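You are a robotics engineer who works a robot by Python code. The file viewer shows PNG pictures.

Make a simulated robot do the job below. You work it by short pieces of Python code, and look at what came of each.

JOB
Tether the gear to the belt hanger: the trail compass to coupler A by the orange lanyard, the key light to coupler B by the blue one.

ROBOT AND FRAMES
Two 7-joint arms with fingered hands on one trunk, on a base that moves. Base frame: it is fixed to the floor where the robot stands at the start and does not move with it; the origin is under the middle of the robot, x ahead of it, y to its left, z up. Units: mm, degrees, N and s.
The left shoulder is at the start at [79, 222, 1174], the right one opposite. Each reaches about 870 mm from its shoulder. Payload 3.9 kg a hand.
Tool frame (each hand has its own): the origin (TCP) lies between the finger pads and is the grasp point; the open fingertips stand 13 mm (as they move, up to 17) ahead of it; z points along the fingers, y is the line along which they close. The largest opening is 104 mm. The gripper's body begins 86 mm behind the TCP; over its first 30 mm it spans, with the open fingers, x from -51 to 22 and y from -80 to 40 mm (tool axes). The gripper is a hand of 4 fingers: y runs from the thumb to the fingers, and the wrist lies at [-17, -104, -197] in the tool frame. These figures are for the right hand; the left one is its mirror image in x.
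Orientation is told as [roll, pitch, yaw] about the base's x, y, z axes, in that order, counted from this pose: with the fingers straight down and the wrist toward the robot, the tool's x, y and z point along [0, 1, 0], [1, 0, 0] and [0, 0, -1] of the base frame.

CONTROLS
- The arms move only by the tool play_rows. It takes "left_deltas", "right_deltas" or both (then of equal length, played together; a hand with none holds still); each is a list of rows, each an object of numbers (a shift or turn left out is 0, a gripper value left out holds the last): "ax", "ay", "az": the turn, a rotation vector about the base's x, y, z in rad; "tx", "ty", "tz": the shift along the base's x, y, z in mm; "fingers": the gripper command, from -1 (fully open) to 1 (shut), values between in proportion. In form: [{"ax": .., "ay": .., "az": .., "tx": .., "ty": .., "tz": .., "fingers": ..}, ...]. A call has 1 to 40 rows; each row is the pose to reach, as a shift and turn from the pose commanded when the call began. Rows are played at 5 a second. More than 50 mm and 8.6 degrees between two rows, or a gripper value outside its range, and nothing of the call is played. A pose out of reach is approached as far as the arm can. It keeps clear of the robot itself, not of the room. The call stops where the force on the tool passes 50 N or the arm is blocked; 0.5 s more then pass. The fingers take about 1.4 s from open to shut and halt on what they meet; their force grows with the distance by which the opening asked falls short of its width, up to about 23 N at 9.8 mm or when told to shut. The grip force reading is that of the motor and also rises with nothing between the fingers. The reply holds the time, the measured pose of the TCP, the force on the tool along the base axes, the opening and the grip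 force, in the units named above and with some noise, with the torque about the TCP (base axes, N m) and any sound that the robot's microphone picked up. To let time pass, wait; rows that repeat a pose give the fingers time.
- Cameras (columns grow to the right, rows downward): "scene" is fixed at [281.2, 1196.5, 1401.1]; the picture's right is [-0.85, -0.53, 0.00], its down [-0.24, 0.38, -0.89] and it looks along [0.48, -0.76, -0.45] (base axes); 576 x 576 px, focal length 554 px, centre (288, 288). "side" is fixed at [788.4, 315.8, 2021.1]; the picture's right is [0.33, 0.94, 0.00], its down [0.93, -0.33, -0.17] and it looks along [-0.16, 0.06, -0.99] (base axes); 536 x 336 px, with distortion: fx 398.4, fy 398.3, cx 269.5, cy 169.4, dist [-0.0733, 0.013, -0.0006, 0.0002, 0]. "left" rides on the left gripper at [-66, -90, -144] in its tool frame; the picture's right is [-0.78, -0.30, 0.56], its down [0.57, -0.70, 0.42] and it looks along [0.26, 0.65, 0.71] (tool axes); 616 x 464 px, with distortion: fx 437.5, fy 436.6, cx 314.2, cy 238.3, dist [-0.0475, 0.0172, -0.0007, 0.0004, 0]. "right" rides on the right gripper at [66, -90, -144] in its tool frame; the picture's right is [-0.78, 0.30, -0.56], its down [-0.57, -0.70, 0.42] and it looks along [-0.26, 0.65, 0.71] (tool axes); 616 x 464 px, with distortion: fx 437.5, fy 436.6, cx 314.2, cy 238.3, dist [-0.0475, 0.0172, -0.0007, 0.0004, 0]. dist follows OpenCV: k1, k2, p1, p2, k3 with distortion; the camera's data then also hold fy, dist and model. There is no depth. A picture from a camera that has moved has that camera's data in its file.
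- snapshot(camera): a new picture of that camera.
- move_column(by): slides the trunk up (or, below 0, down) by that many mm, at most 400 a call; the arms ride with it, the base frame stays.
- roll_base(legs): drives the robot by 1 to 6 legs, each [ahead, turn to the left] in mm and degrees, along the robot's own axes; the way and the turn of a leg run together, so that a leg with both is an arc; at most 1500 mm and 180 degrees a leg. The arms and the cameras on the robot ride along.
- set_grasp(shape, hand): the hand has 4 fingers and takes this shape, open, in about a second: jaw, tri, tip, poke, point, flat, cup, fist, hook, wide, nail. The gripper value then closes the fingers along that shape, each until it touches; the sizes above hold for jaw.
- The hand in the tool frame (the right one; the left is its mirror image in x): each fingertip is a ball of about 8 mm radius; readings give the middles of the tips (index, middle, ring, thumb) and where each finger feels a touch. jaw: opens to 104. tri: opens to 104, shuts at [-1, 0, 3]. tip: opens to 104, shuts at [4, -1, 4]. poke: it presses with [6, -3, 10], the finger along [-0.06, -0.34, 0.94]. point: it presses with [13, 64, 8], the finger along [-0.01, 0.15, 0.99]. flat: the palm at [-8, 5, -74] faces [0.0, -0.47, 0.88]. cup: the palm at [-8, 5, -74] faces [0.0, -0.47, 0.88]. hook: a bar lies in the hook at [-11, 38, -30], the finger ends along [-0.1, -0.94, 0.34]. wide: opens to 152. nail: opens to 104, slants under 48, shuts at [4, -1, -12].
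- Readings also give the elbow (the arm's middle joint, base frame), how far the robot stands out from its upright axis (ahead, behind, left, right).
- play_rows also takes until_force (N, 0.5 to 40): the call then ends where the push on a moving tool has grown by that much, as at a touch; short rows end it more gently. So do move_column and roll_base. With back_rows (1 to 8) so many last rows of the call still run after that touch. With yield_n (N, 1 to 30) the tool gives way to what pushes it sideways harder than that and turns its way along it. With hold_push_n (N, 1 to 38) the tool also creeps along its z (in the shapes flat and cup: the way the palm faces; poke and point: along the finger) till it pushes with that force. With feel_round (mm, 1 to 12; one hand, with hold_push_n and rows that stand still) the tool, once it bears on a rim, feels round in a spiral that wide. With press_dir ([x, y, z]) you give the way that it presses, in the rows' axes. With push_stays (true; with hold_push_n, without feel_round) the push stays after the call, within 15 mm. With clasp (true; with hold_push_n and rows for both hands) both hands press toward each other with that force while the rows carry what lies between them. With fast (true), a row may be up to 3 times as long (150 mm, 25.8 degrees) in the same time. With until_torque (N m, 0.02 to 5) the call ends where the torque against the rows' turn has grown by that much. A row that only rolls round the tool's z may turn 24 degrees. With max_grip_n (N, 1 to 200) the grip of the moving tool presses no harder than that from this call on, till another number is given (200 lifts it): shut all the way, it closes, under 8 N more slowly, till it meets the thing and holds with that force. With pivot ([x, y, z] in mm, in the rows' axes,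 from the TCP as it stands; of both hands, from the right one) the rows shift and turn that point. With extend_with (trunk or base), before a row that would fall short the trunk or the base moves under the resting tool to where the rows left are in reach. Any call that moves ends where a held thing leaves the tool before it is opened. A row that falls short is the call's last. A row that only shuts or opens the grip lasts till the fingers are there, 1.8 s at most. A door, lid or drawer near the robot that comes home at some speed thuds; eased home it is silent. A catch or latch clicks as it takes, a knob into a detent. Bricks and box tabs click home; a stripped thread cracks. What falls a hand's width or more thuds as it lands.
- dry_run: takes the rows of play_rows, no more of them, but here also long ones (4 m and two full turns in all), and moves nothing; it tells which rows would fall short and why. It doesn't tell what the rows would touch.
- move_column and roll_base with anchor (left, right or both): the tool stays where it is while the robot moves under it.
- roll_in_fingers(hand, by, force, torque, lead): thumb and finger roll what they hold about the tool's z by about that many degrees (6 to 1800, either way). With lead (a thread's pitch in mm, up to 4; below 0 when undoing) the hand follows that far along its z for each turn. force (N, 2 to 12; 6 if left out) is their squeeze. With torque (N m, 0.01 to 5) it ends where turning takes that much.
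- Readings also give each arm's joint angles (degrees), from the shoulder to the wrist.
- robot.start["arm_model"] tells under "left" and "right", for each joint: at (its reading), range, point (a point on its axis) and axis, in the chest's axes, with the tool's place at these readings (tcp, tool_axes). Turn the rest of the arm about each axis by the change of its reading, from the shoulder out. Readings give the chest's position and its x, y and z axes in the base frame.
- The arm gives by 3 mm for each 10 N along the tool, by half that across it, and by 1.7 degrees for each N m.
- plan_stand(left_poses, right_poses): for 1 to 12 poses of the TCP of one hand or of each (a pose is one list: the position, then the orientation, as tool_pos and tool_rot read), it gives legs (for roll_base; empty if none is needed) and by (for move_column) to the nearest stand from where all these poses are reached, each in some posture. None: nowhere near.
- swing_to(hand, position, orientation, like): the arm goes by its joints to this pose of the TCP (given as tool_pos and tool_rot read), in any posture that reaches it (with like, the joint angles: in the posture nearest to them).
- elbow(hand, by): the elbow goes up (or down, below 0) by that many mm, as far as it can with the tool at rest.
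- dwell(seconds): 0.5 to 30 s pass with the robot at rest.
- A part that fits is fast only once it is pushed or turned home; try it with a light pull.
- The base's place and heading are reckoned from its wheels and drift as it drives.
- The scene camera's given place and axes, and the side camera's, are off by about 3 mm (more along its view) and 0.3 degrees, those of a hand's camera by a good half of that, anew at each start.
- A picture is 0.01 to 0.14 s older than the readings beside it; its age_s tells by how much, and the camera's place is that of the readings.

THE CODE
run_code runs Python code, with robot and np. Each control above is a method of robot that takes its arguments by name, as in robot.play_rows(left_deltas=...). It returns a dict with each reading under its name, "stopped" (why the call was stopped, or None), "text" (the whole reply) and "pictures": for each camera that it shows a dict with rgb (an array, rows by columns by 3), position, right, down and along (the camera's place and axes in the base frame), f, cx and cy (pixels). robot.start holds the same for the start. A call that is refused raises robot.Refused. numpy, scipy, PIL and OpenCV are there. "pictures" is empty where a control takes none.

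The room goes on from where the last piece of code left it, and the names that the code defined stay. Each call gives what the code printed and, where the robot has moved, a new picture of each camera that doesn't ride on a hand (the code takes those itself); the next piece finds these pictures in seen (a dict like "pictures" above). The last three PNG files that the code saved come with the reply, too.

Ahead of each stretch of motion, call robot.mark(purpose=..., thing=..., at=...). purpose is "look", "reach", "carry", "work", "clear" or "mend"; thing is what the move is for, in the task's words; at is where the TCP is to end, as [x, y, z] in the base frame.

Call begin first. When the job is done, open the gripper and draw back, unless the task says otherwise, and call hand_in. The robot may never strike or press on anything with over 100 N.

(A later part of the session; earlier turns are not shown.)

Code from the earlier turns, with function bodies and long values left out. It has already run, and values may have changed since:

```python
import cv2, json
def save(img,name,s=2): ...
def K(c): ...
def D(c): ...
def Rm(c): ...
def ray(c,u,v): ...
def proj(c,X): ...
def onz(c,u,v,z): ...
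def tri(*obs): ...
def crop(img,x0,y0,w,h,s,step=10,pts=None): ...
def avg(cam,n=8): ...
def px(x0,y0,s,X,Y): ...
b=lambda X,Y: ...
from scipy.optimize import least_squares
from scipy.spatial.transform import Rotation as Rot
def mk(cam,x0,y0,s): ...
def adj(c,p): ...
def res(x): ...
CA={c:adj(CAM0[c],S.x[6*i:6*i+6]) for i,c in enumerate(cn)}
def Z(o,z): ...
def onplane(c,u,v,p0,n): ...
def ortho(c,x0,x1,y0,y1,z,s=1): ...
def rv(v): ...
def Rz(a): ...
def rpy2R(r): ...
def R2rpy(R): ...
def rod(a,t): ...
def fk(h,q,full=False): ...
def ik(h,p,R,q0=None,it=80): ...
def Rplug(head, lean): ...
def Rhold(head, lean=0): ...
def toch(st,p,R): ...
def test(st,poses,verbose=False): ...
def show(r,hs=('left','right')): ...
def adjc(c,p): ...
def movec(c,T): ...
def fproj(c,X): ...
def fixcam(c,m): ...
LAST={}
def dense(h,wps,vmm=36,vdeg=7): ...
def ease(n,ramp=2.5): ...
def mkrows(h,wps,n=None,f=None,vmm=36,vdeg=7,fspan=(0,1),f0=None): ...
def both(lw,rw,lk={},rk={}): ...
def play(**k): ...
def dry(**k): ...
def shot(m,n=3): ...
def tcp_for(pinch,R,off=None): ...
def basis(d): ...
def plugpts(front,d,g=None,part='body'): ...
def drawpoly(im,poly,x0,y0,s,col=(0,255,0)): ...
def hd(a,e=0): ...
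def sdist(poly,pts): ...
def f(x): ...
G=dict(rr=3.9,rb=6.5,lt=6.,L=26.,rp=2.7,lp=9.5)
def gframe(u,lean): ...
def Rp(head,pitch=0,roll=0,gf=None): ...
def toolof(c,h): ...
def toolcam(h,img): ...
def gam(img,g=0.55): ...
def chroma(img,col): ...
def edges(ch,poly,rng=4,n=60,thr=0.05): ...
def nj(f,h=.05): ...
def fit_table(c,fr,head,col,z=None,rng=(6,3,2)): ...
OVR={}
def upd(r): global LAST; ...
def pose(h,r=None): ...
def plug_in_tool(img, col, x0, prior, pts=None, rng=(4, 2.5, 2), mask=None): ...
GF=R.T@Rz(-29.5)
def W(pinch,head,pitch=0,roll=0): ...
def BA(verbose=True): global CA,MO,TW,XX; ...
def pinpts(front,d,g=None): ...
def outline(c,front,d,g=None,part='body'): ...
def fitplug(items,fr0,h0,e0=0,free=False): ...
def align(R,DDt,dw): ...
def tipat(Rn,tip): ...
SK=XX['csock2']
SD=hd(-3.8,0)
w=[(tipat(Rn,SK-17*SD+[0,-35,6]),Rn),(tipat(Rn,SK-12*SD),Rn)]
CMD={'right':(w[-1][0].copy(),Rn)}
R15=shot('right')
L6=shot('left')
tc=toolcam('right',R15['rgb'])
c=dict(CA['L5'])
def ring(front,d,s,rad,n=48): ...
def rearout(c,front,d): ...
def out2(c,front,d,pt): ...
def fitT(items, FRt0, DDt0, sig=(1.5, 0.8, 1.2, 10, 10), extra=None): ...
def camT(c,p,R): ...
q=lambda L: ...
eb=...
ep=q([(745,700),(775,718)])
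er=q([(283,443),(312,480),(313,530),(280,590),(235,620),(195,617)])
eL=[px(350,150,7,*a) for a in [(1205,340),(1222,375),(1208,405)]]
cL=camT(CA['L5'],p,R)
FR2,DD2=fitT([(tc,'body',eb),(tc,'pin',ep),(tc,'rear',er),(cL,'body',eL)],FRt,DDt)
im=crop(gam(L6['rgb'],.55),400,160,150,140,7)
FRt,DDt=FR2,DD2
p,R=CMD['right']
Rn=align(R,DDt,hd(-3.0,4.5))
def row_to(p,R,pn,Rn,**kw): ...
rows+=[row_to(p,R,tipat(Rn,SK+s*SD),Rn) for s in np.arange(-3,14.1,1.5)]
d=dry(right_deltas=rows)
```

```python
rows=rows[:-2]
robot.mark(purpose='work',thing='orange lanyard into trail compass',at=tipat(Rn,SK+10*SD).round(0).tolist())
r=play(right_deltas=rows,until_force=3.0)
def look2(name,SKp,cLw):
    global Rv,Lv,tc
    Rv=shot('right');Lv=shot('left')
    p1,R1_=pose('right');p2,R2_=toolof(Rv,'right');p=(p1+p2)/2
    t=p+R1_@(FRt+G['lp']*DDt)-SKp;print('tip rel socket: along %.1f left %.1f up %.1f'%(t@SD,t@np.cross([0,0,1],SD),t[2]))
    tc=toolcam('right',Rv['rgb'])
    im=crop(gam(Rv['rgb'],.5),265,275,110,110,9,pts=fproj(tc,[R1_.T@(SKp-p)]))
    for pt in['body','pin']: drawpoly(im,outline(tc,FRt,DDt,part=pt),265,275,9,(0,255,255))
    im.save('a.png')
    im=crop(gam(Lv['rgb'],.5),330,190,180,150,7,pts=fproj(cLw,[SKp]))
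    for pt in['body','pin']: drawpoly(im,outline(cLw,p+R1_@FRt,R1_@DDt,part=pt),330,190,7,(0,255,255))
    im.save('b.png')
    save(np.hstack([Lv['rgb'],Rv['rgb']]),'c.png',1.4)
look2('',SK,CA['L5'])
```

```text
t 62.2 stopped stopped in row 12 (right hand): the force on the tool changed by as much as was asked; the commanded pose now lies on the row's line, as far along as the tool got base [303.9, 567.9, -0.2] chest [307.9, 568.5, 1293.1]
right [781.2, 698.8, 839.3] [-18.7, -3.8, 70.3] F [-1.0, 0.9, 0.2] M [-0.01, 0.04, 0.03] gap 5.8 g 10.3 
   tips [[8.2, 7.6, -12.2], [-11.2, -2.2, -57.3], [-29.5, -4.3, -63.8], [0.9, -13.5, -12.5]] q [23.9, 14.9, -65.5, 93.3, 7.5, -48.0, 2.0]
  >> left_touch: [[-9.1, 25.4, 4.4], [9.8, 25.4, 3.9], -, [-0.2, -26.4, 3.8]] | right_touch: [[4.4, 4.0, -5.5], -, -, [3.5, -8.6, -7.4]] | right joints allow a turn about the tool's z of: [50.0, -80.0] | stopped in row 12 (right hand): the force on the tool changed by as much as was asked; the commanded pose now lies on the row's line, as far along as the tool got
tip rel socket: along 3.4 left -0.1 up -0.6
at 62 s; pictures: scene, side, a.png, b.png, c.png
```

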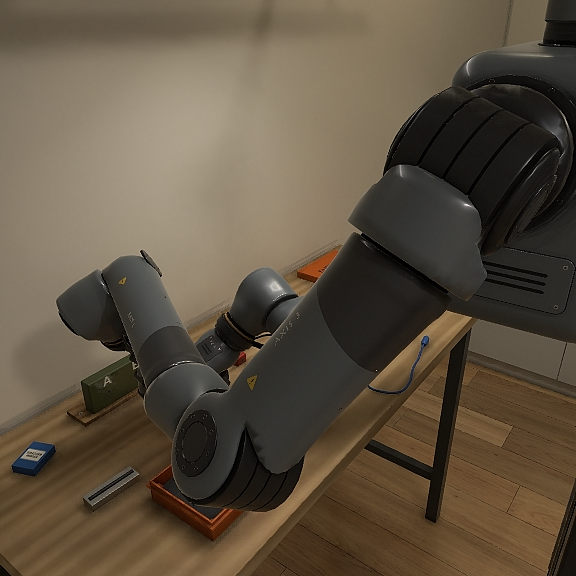

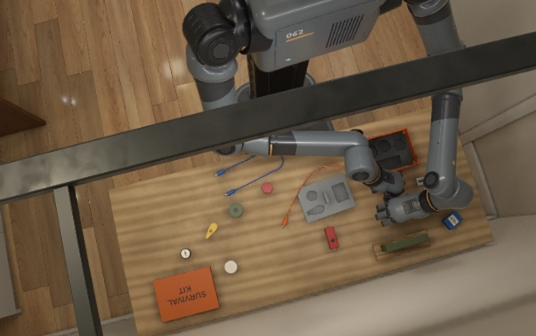

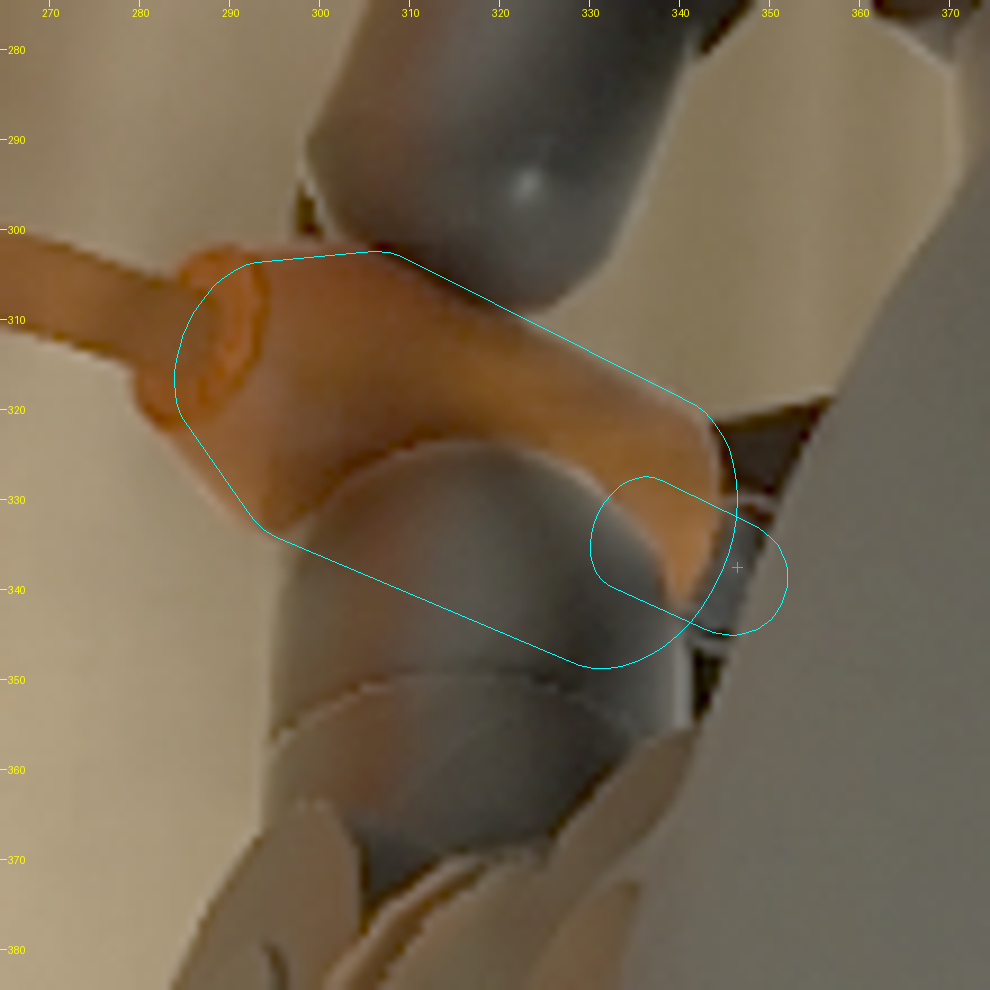

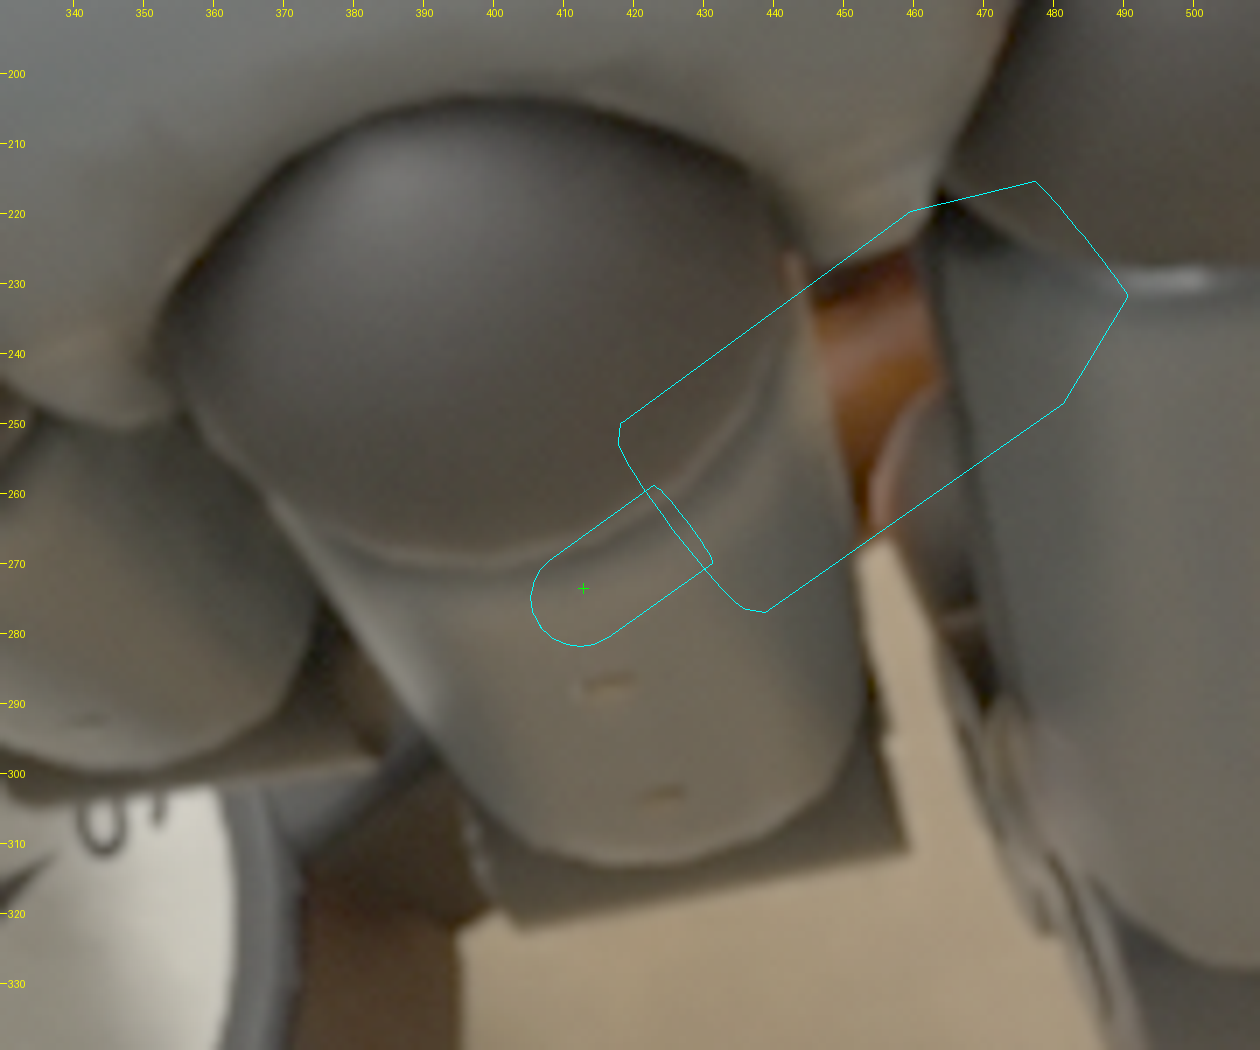

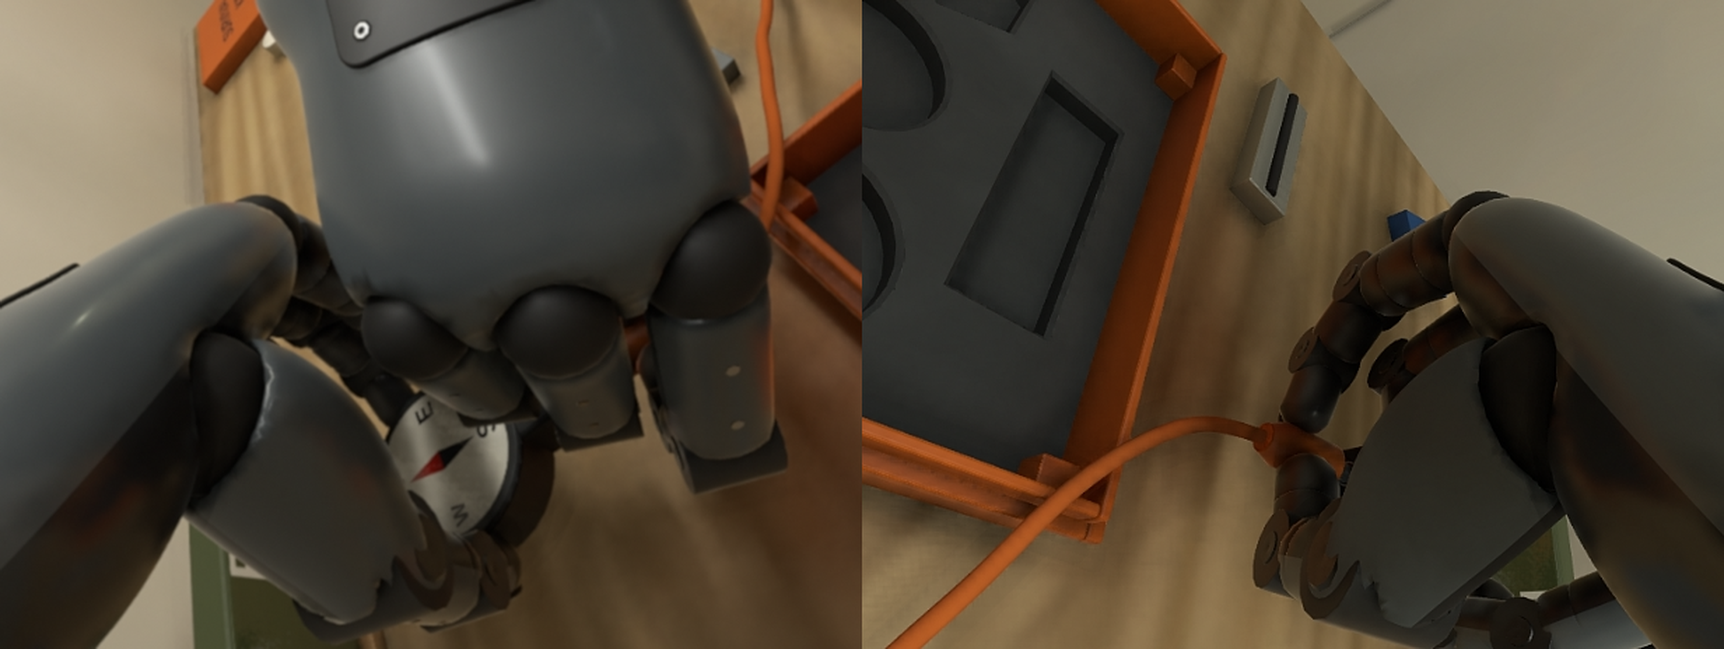

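```python
q=lambda L:[px(265,275,9,*a) for a in L]
eb=q([(190,258),(230,244),(290,241),(360,243),(420,262),(500,300),(560,328),(620,360),(690,405),(718,450),(720,510),(705,570),(133,385),(170,438),(215,485),(255,528)])
er=q([(235,246),(264,280),(266,325),(245,380),(205,420),(165,428),(135,400)])
p1,R=pose('right');p=(p1+toolof(Rv,'right')[0])/2
FR3,DD3=fitT([(tc,'body',eb),(tc,'rear',er)],FRt,DDt,sig=(2,.8,1.2,10,10))
d=R@DD3;print('world head,pitch',np.degrees([np.arctan2(d[1],d[0]),np.arcsin(d[2])]),'tip-sock',p+R@(FR3+G['lp']*DD3)-SK)
im=crop(gam(Rv['rgb'],.45),270,290,90,75,12)
for pt in['body','pin','rear']: drawpoly(im,out2(tc,FR3,DD3,pt),270,290,12,(0,255,255))
drawpoly(im,fproj(tc,(ring(SK,SD,0,3.6)-p)@R),270,290,12,(255,255,0))
im.save('a.png')
crop(gam(Rv['rgb'],.4),325,310,40,50,22).save('b.png')
print(LAST['left_wrist_force'],LAST['left_tool_pos'],LAST['left_tool_rot'])
```

```text
change [-2.1 -0.2 -0.2 -0.4  2.9] abs yaw,pitch [ 2.5 20.4] sd [1.1 0.5 0.6 1.  1.1] maxres 1.1
world head,pitch [-3.3  7.4] tip-sock [ 1.1 -0.5  0.8]
[0.8, -0.2, -1.6] [838.9, 692.0, 855.4] [5.9, 0.0, -94.2]
at 62 s; pictures: a.png, b.png
```

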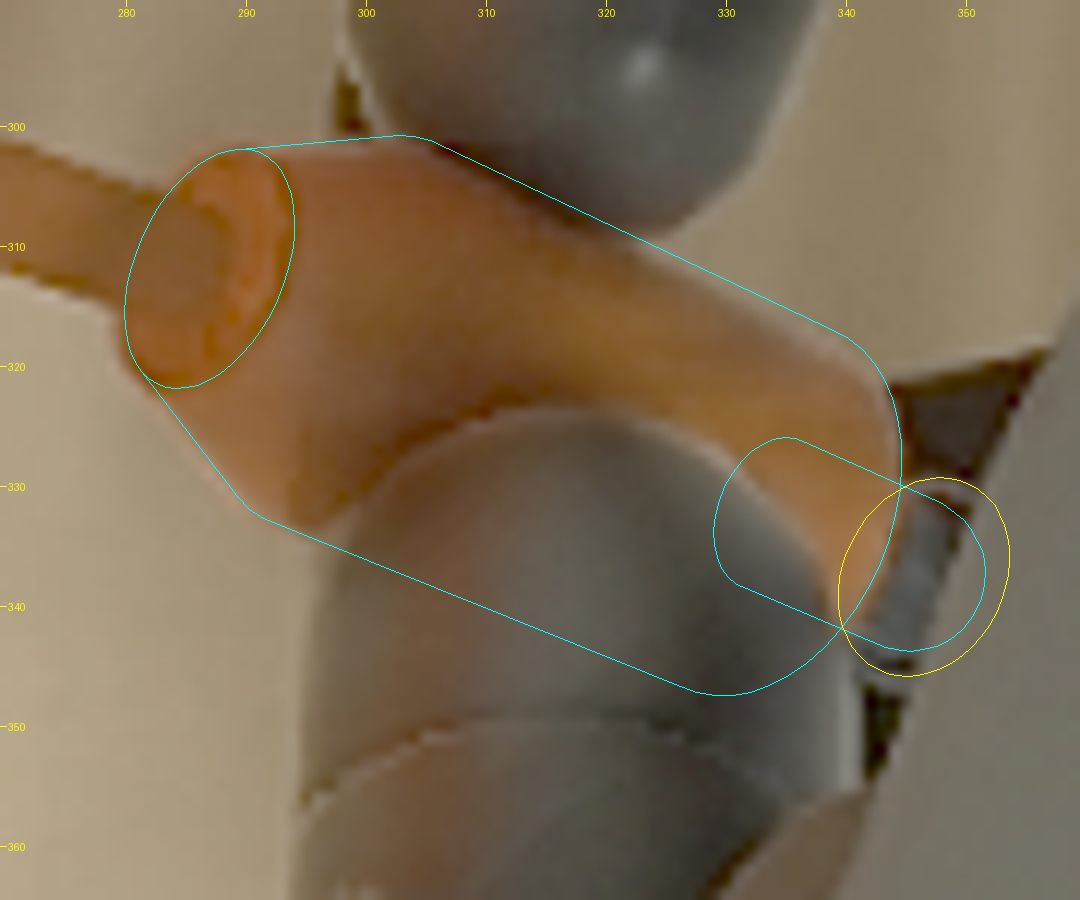

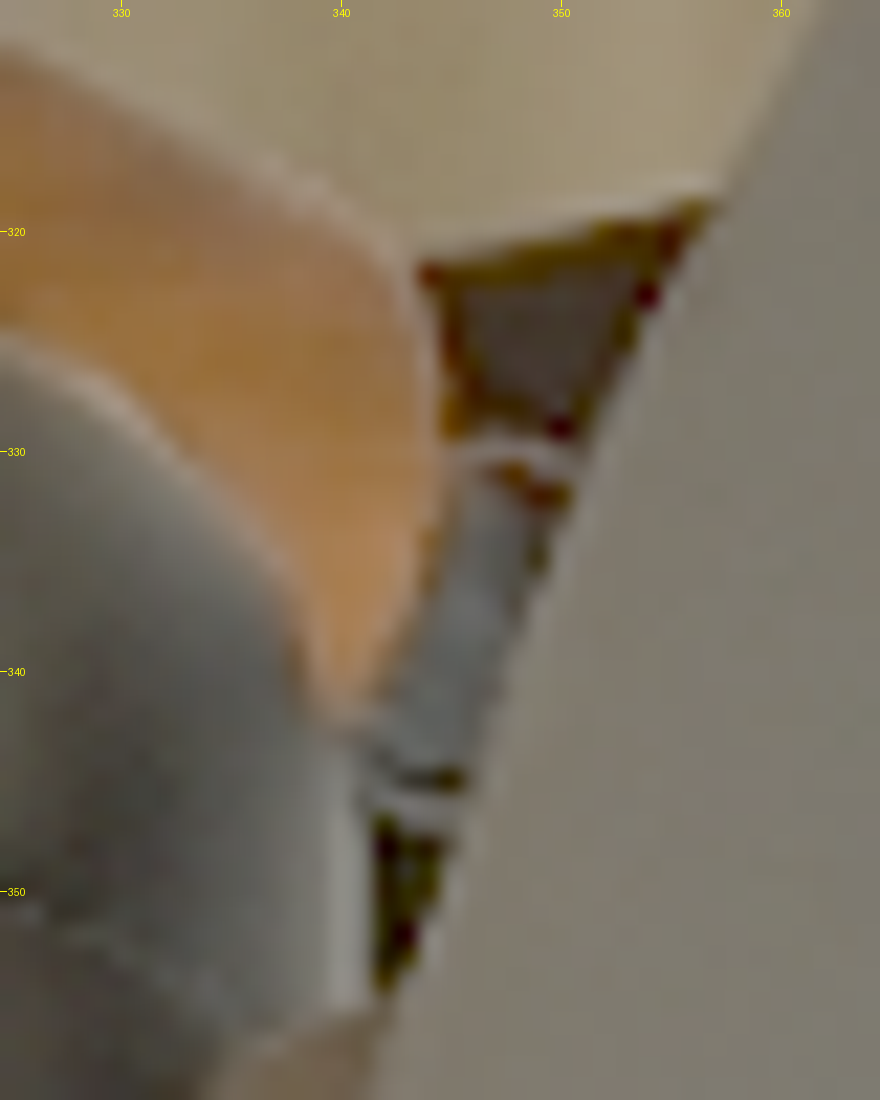

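```python
FRt,DDt=FR3,DD3
def step(a,l=0,u=0,**kw):
    t=a*SD+l*np.cross([0,0,1],SD)+[0,0,u];return dict(tx=float(t[0]),ty=float(t[1]),tz=float(t[2]),**kw)
rows=[step(.7,0,1.0),step(1.4,0,2.0),step(2.2,0,2.7),step(3.2,0,2.8),step(4.2,0,2.8),step(5.2,0,2.8),step(5.2,0,2.8),step(5.2,0,2.8)]
r=play(right_deltas=rows,until_force=7.0)
print(r['left_wrist_force'],r['left_tool_pos'])
look2('',SK,CA['L5'])
```

```text
t 64.0 stopped None base [303.9, 567.9, -0.2] chest [307.9, 568.5, 1293.1]
right [785.2, 698.6, 840.9] [-18.6, -3.9, 70.4] F [-4.8, 0.4, -0.4] M [-0.05, -0.04, 0.01] gap 6.1 g 14.2 
   tips [[8.2, 7.6, -12.2], [-11.2, -2.2, -57.3], [-29.5, -4.3, -63.8], [0.9, -13.5, -12.5]] q [24.5, 14.9, -65.2, 93.3, 8.4, -48.2, 1.6]
  >> left_mean force: [4.52, -0.6, -0.33] | left_touch: [[-9.1, 24.9, 3.6], [9.1, 24.7, 4.2], -, [-0.4, -27.2, 2.4]] | right_mean force: [-4.11, 0.83, -0.77] | right_touch: [[3.0, 3.5, -5.7], -, -, [3.6, -8.7, -8.2]] | right joints allow a turn about the tool's z of: [50.0, -80.0]
[4.4, -1.1, 0.6] [840.4, 692.3, 856.3]
tip rel socket: along 5.2 left -0.3 up 2.7
at 64 s; pictures: scene, side, a.png, b.png, c.png
```

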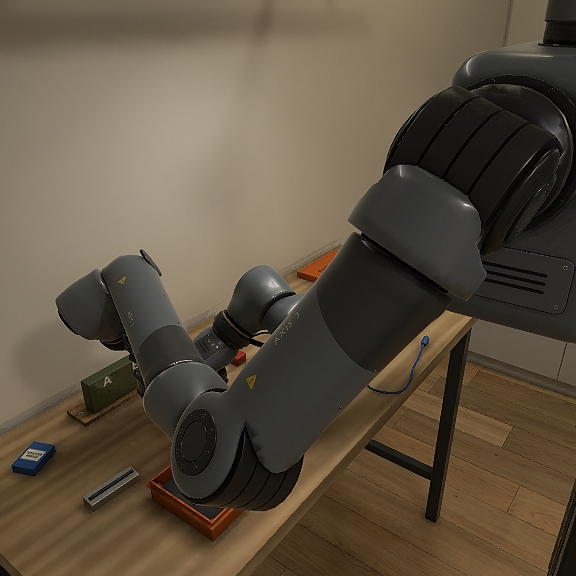

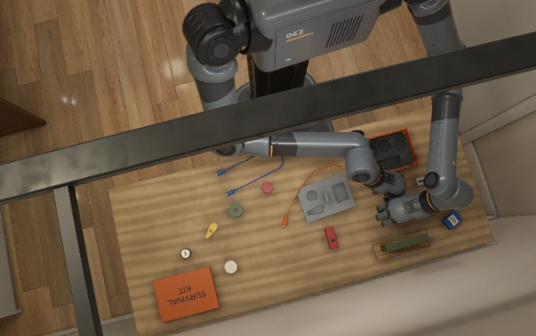

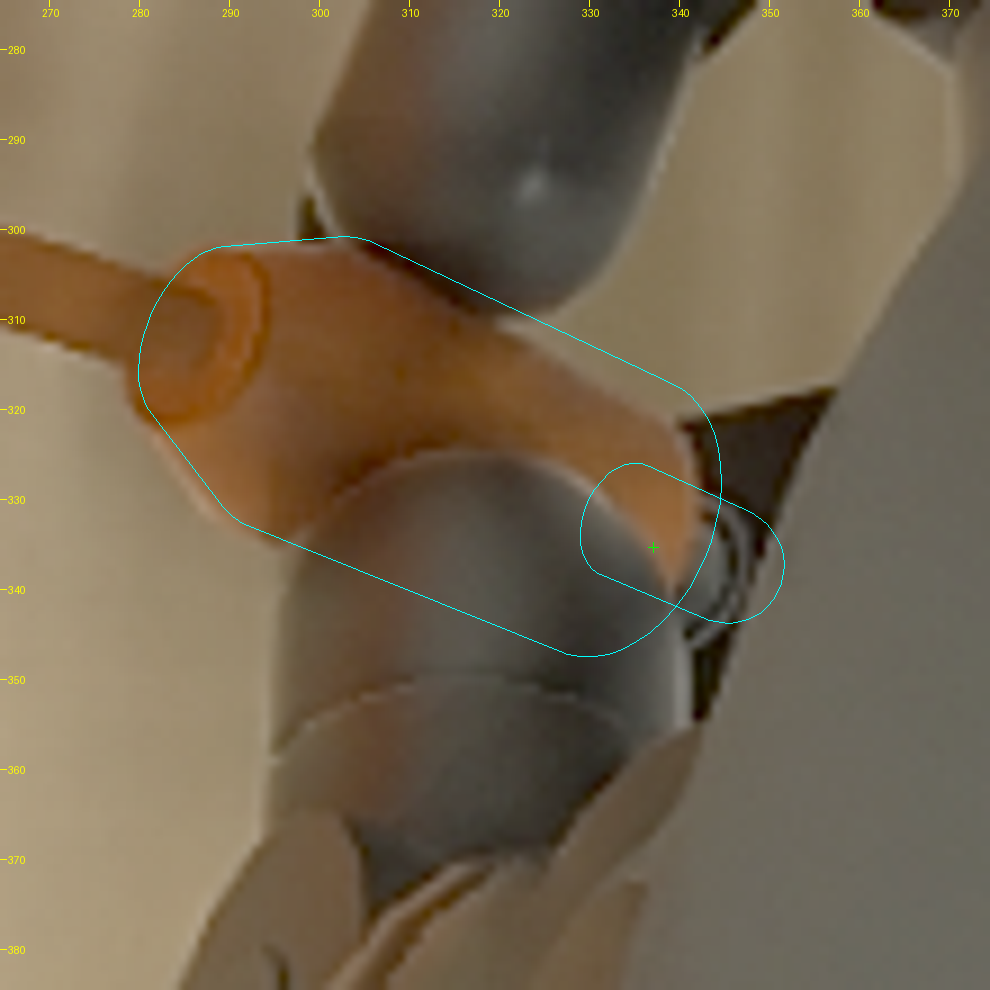

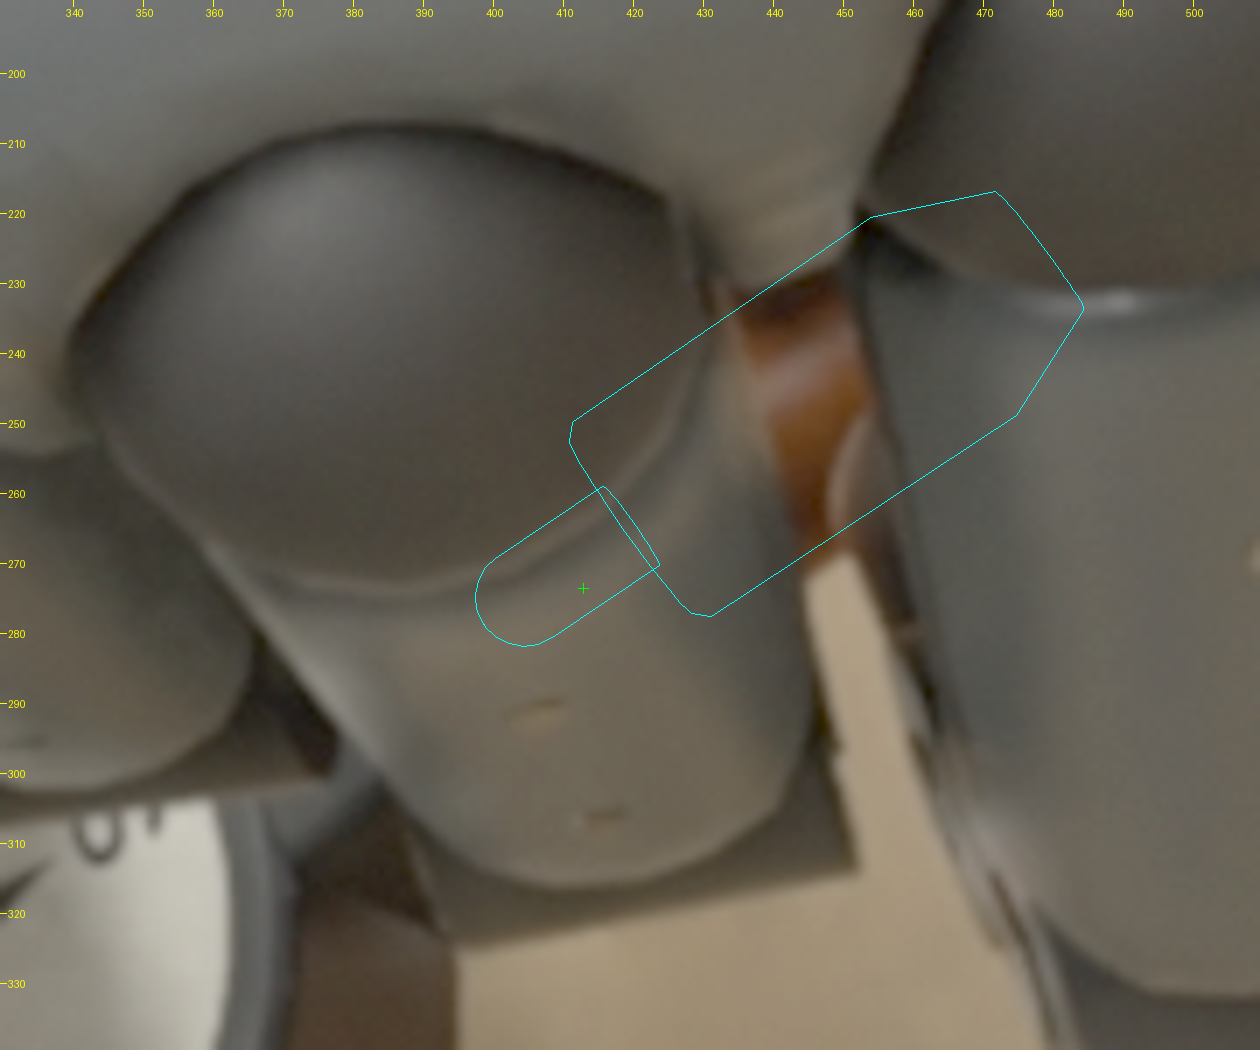

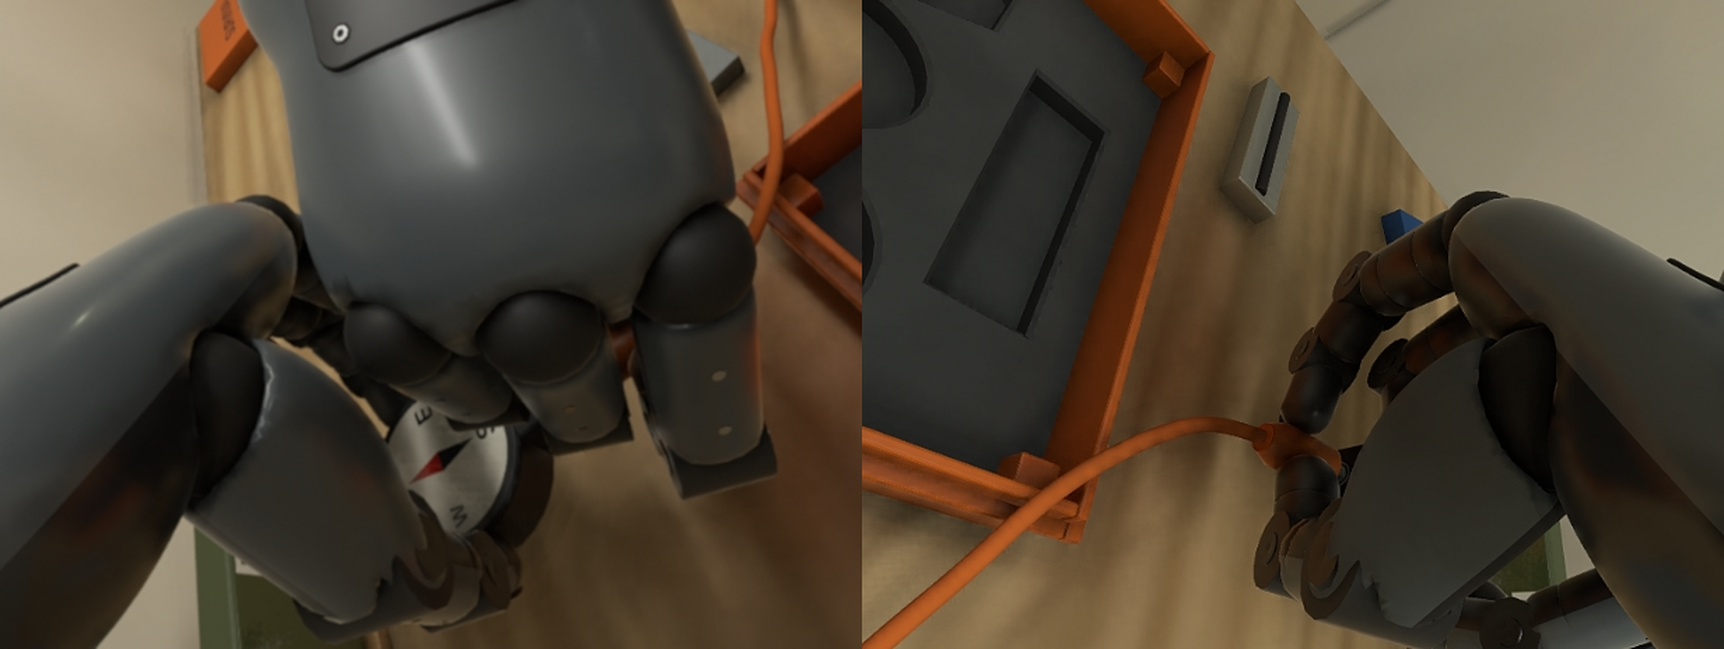

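```python
rows=[step(a) for a in [1.2,2.4,3.6,4.8,6,7,7,7]]
r=play(right_deltas=rows,until_force=8.0)
print(r['left_wrist_force'],r['left_tool_pos'])
look2('',SK,CA['L5'])
```

```text
t 65.8 stopped None base [303.9, 567.9, -0.2] chest [308.0, 568.5, 1293.0]
right [789.5, 698.3, 841.2] [-18.4, -3.8, 70.4] F [-9.6, 1.4, -0.9] M [-0.01, -0.01, 0.01] gap 6.3 g 14.3 
   tips [[8.2, 7.6, -12.2], [-11.2, -2.2, -57.3], [-29.5, -4.3, -63.8], [0.9, -13.5, -12.5]] q [25.3, 14.7, -65.0, 92.4, 9.3, -47.8, 1.2]
  >> left_mean force: [9.15, -1.31, 0.39] | left_touch: [[-8.7, 24.5, 4.0], [10.9, 25.4, 3.9], -, [1.2, -27.7, 2.8]] | right_mean force: [-9.32, 1.15, -1.05] | right_touch: [[2.6, 4.3, -6.1], -, -, [1.8, -9.2, -8.1]] | right joints allow a turn about the tool's z of: [50.0, -80.0]
[8.8, -1.9, 0.1] [842.5, 692.5, 856.5]
tip rel socket: along 10.0 left 0.6 up 2.9
at 66 s; pictures: scene, side, a.png, b.png, c.png
```

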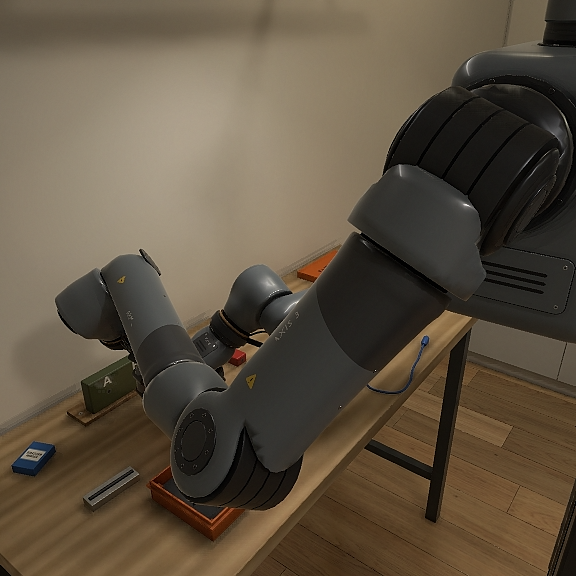

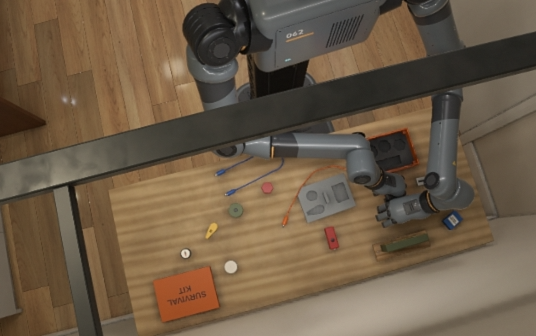

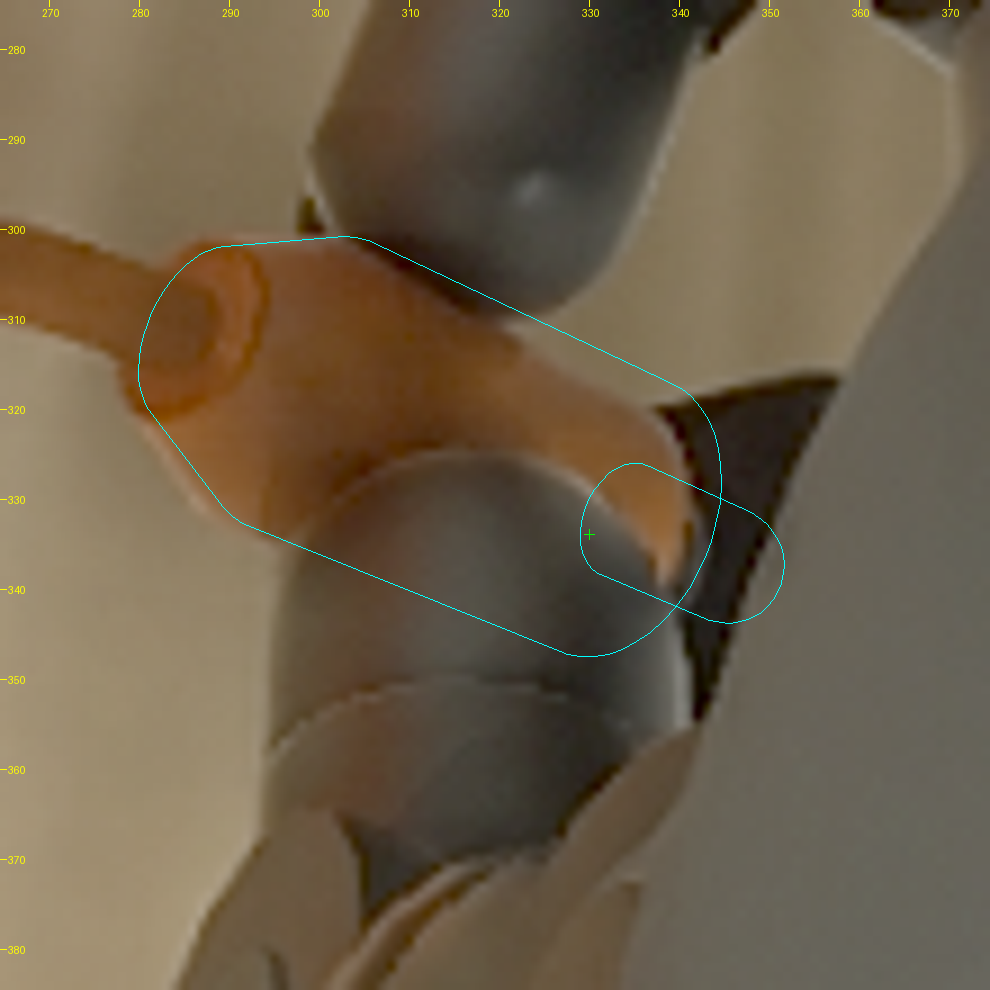

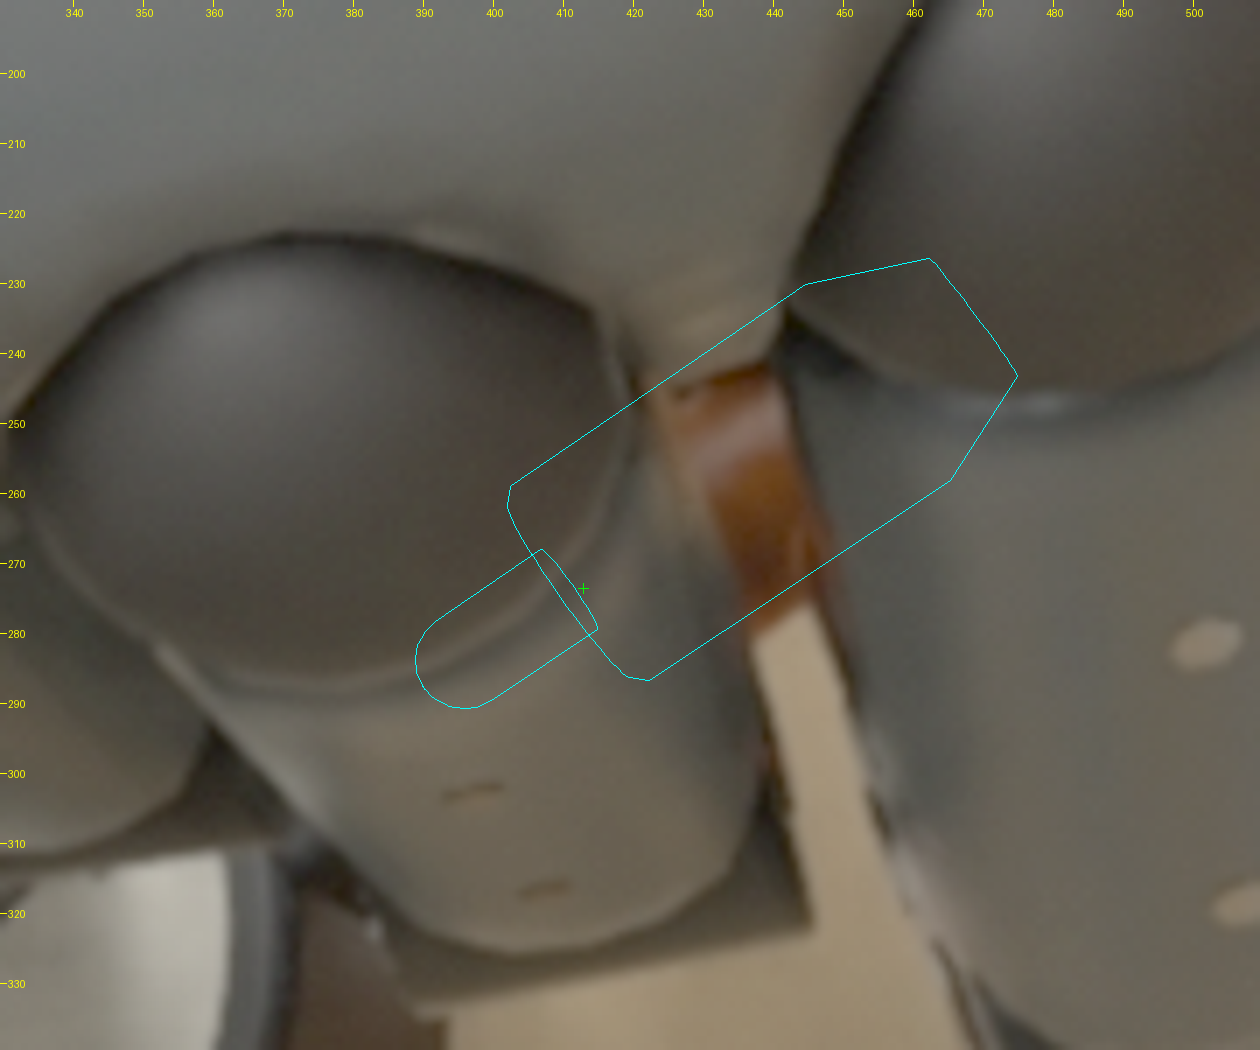

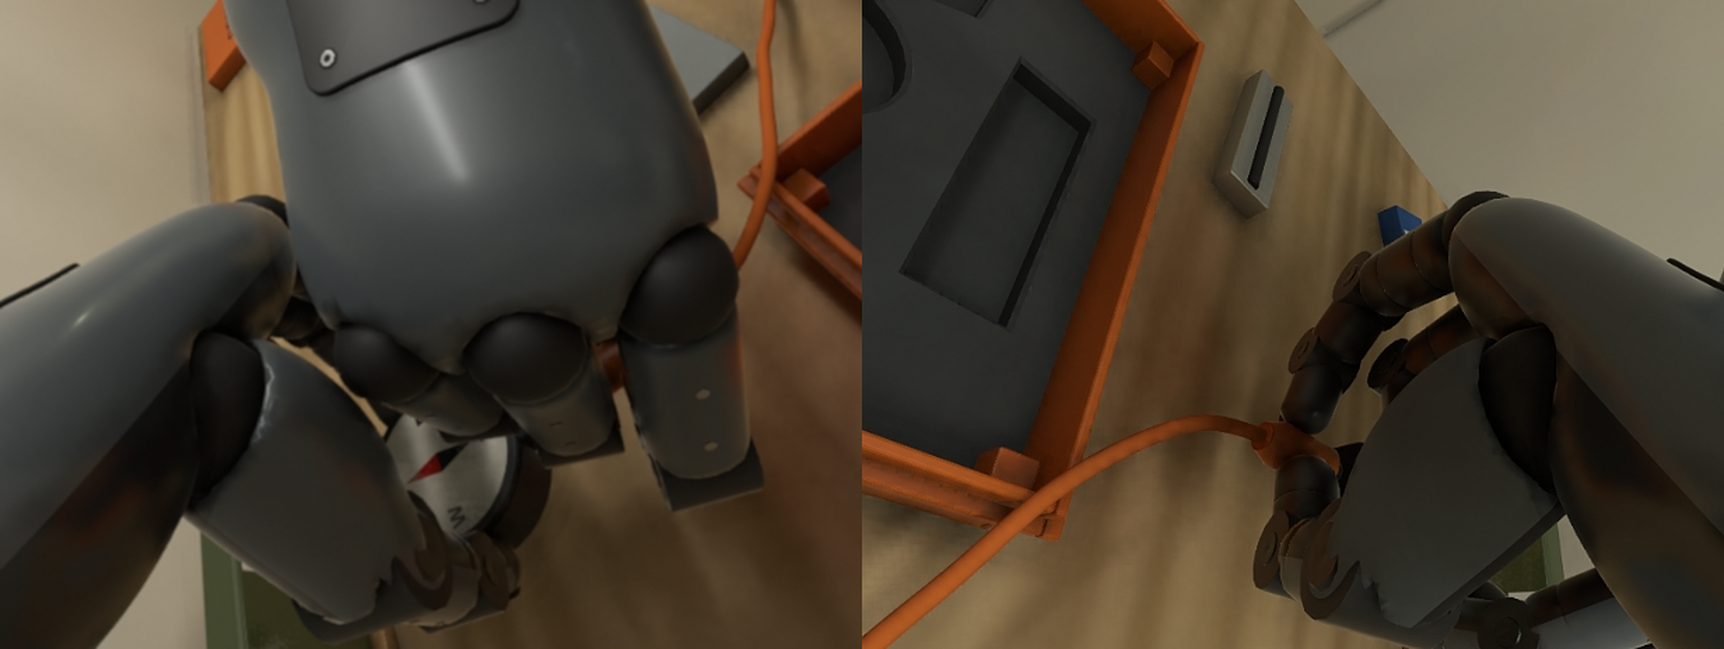

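```python
rows=[step(a) for a in [1.2,2.4,3.6,4.8,6,7,7,7]]
r=play(right_deltas=rows,until_force=8.0,max_grip_n=20)
print(r['left_wrist_force'],r['left_tool_pos'],r['left_moment'])
look2('',SK,CA['L5'])
```

```text
t 67.6 stopped None base [303.9, 567.9, -0.2] chest [307.9, 568.5, 1293.1]
right [795.9, 697.3, 841.1] [-19.1, -4.0, 70.7] F [-12.8, 2.0, -0.7] M [-0.08, -0.32, 0.06] gap 5.9 g 20.2 
   tips [[8.2, 7.6, -12.2], [-11.2, -2.2, -57.3], [-29.5, -4.3, -63.8], [0.9, -13.5, -12.5]] q [25.8, 14.6, -64.8, 91.7, 9.6, -47.2, 0.8]
  >> left_mean force: [12.21, -1.38, 0.07] | left_touch: [[-7.3, 24.7, 4.4], [9.3, 25.2, 4.1], -, [1.2, -27.3, 2.8]] | right_mean force: [-12.54, 1.7, -1.07] | right_touch: [[3.1, 3.7, -6.4], -, [-41.7, 33.4, -80.0], [2.4, -8.7, -8.4]] | right joints allow a turn about the tool's z of: [50.0, -70.0] | heard: snap
[12.4, -1.0, -0.2] [844.1, 691.9, 858.0] [0.01, 0.2, -0.07]
tip rel socket: along 16.1 left -0.0 up 2.8
at 68 s; pictures: scene, side, a.png, b.png, c.png
```

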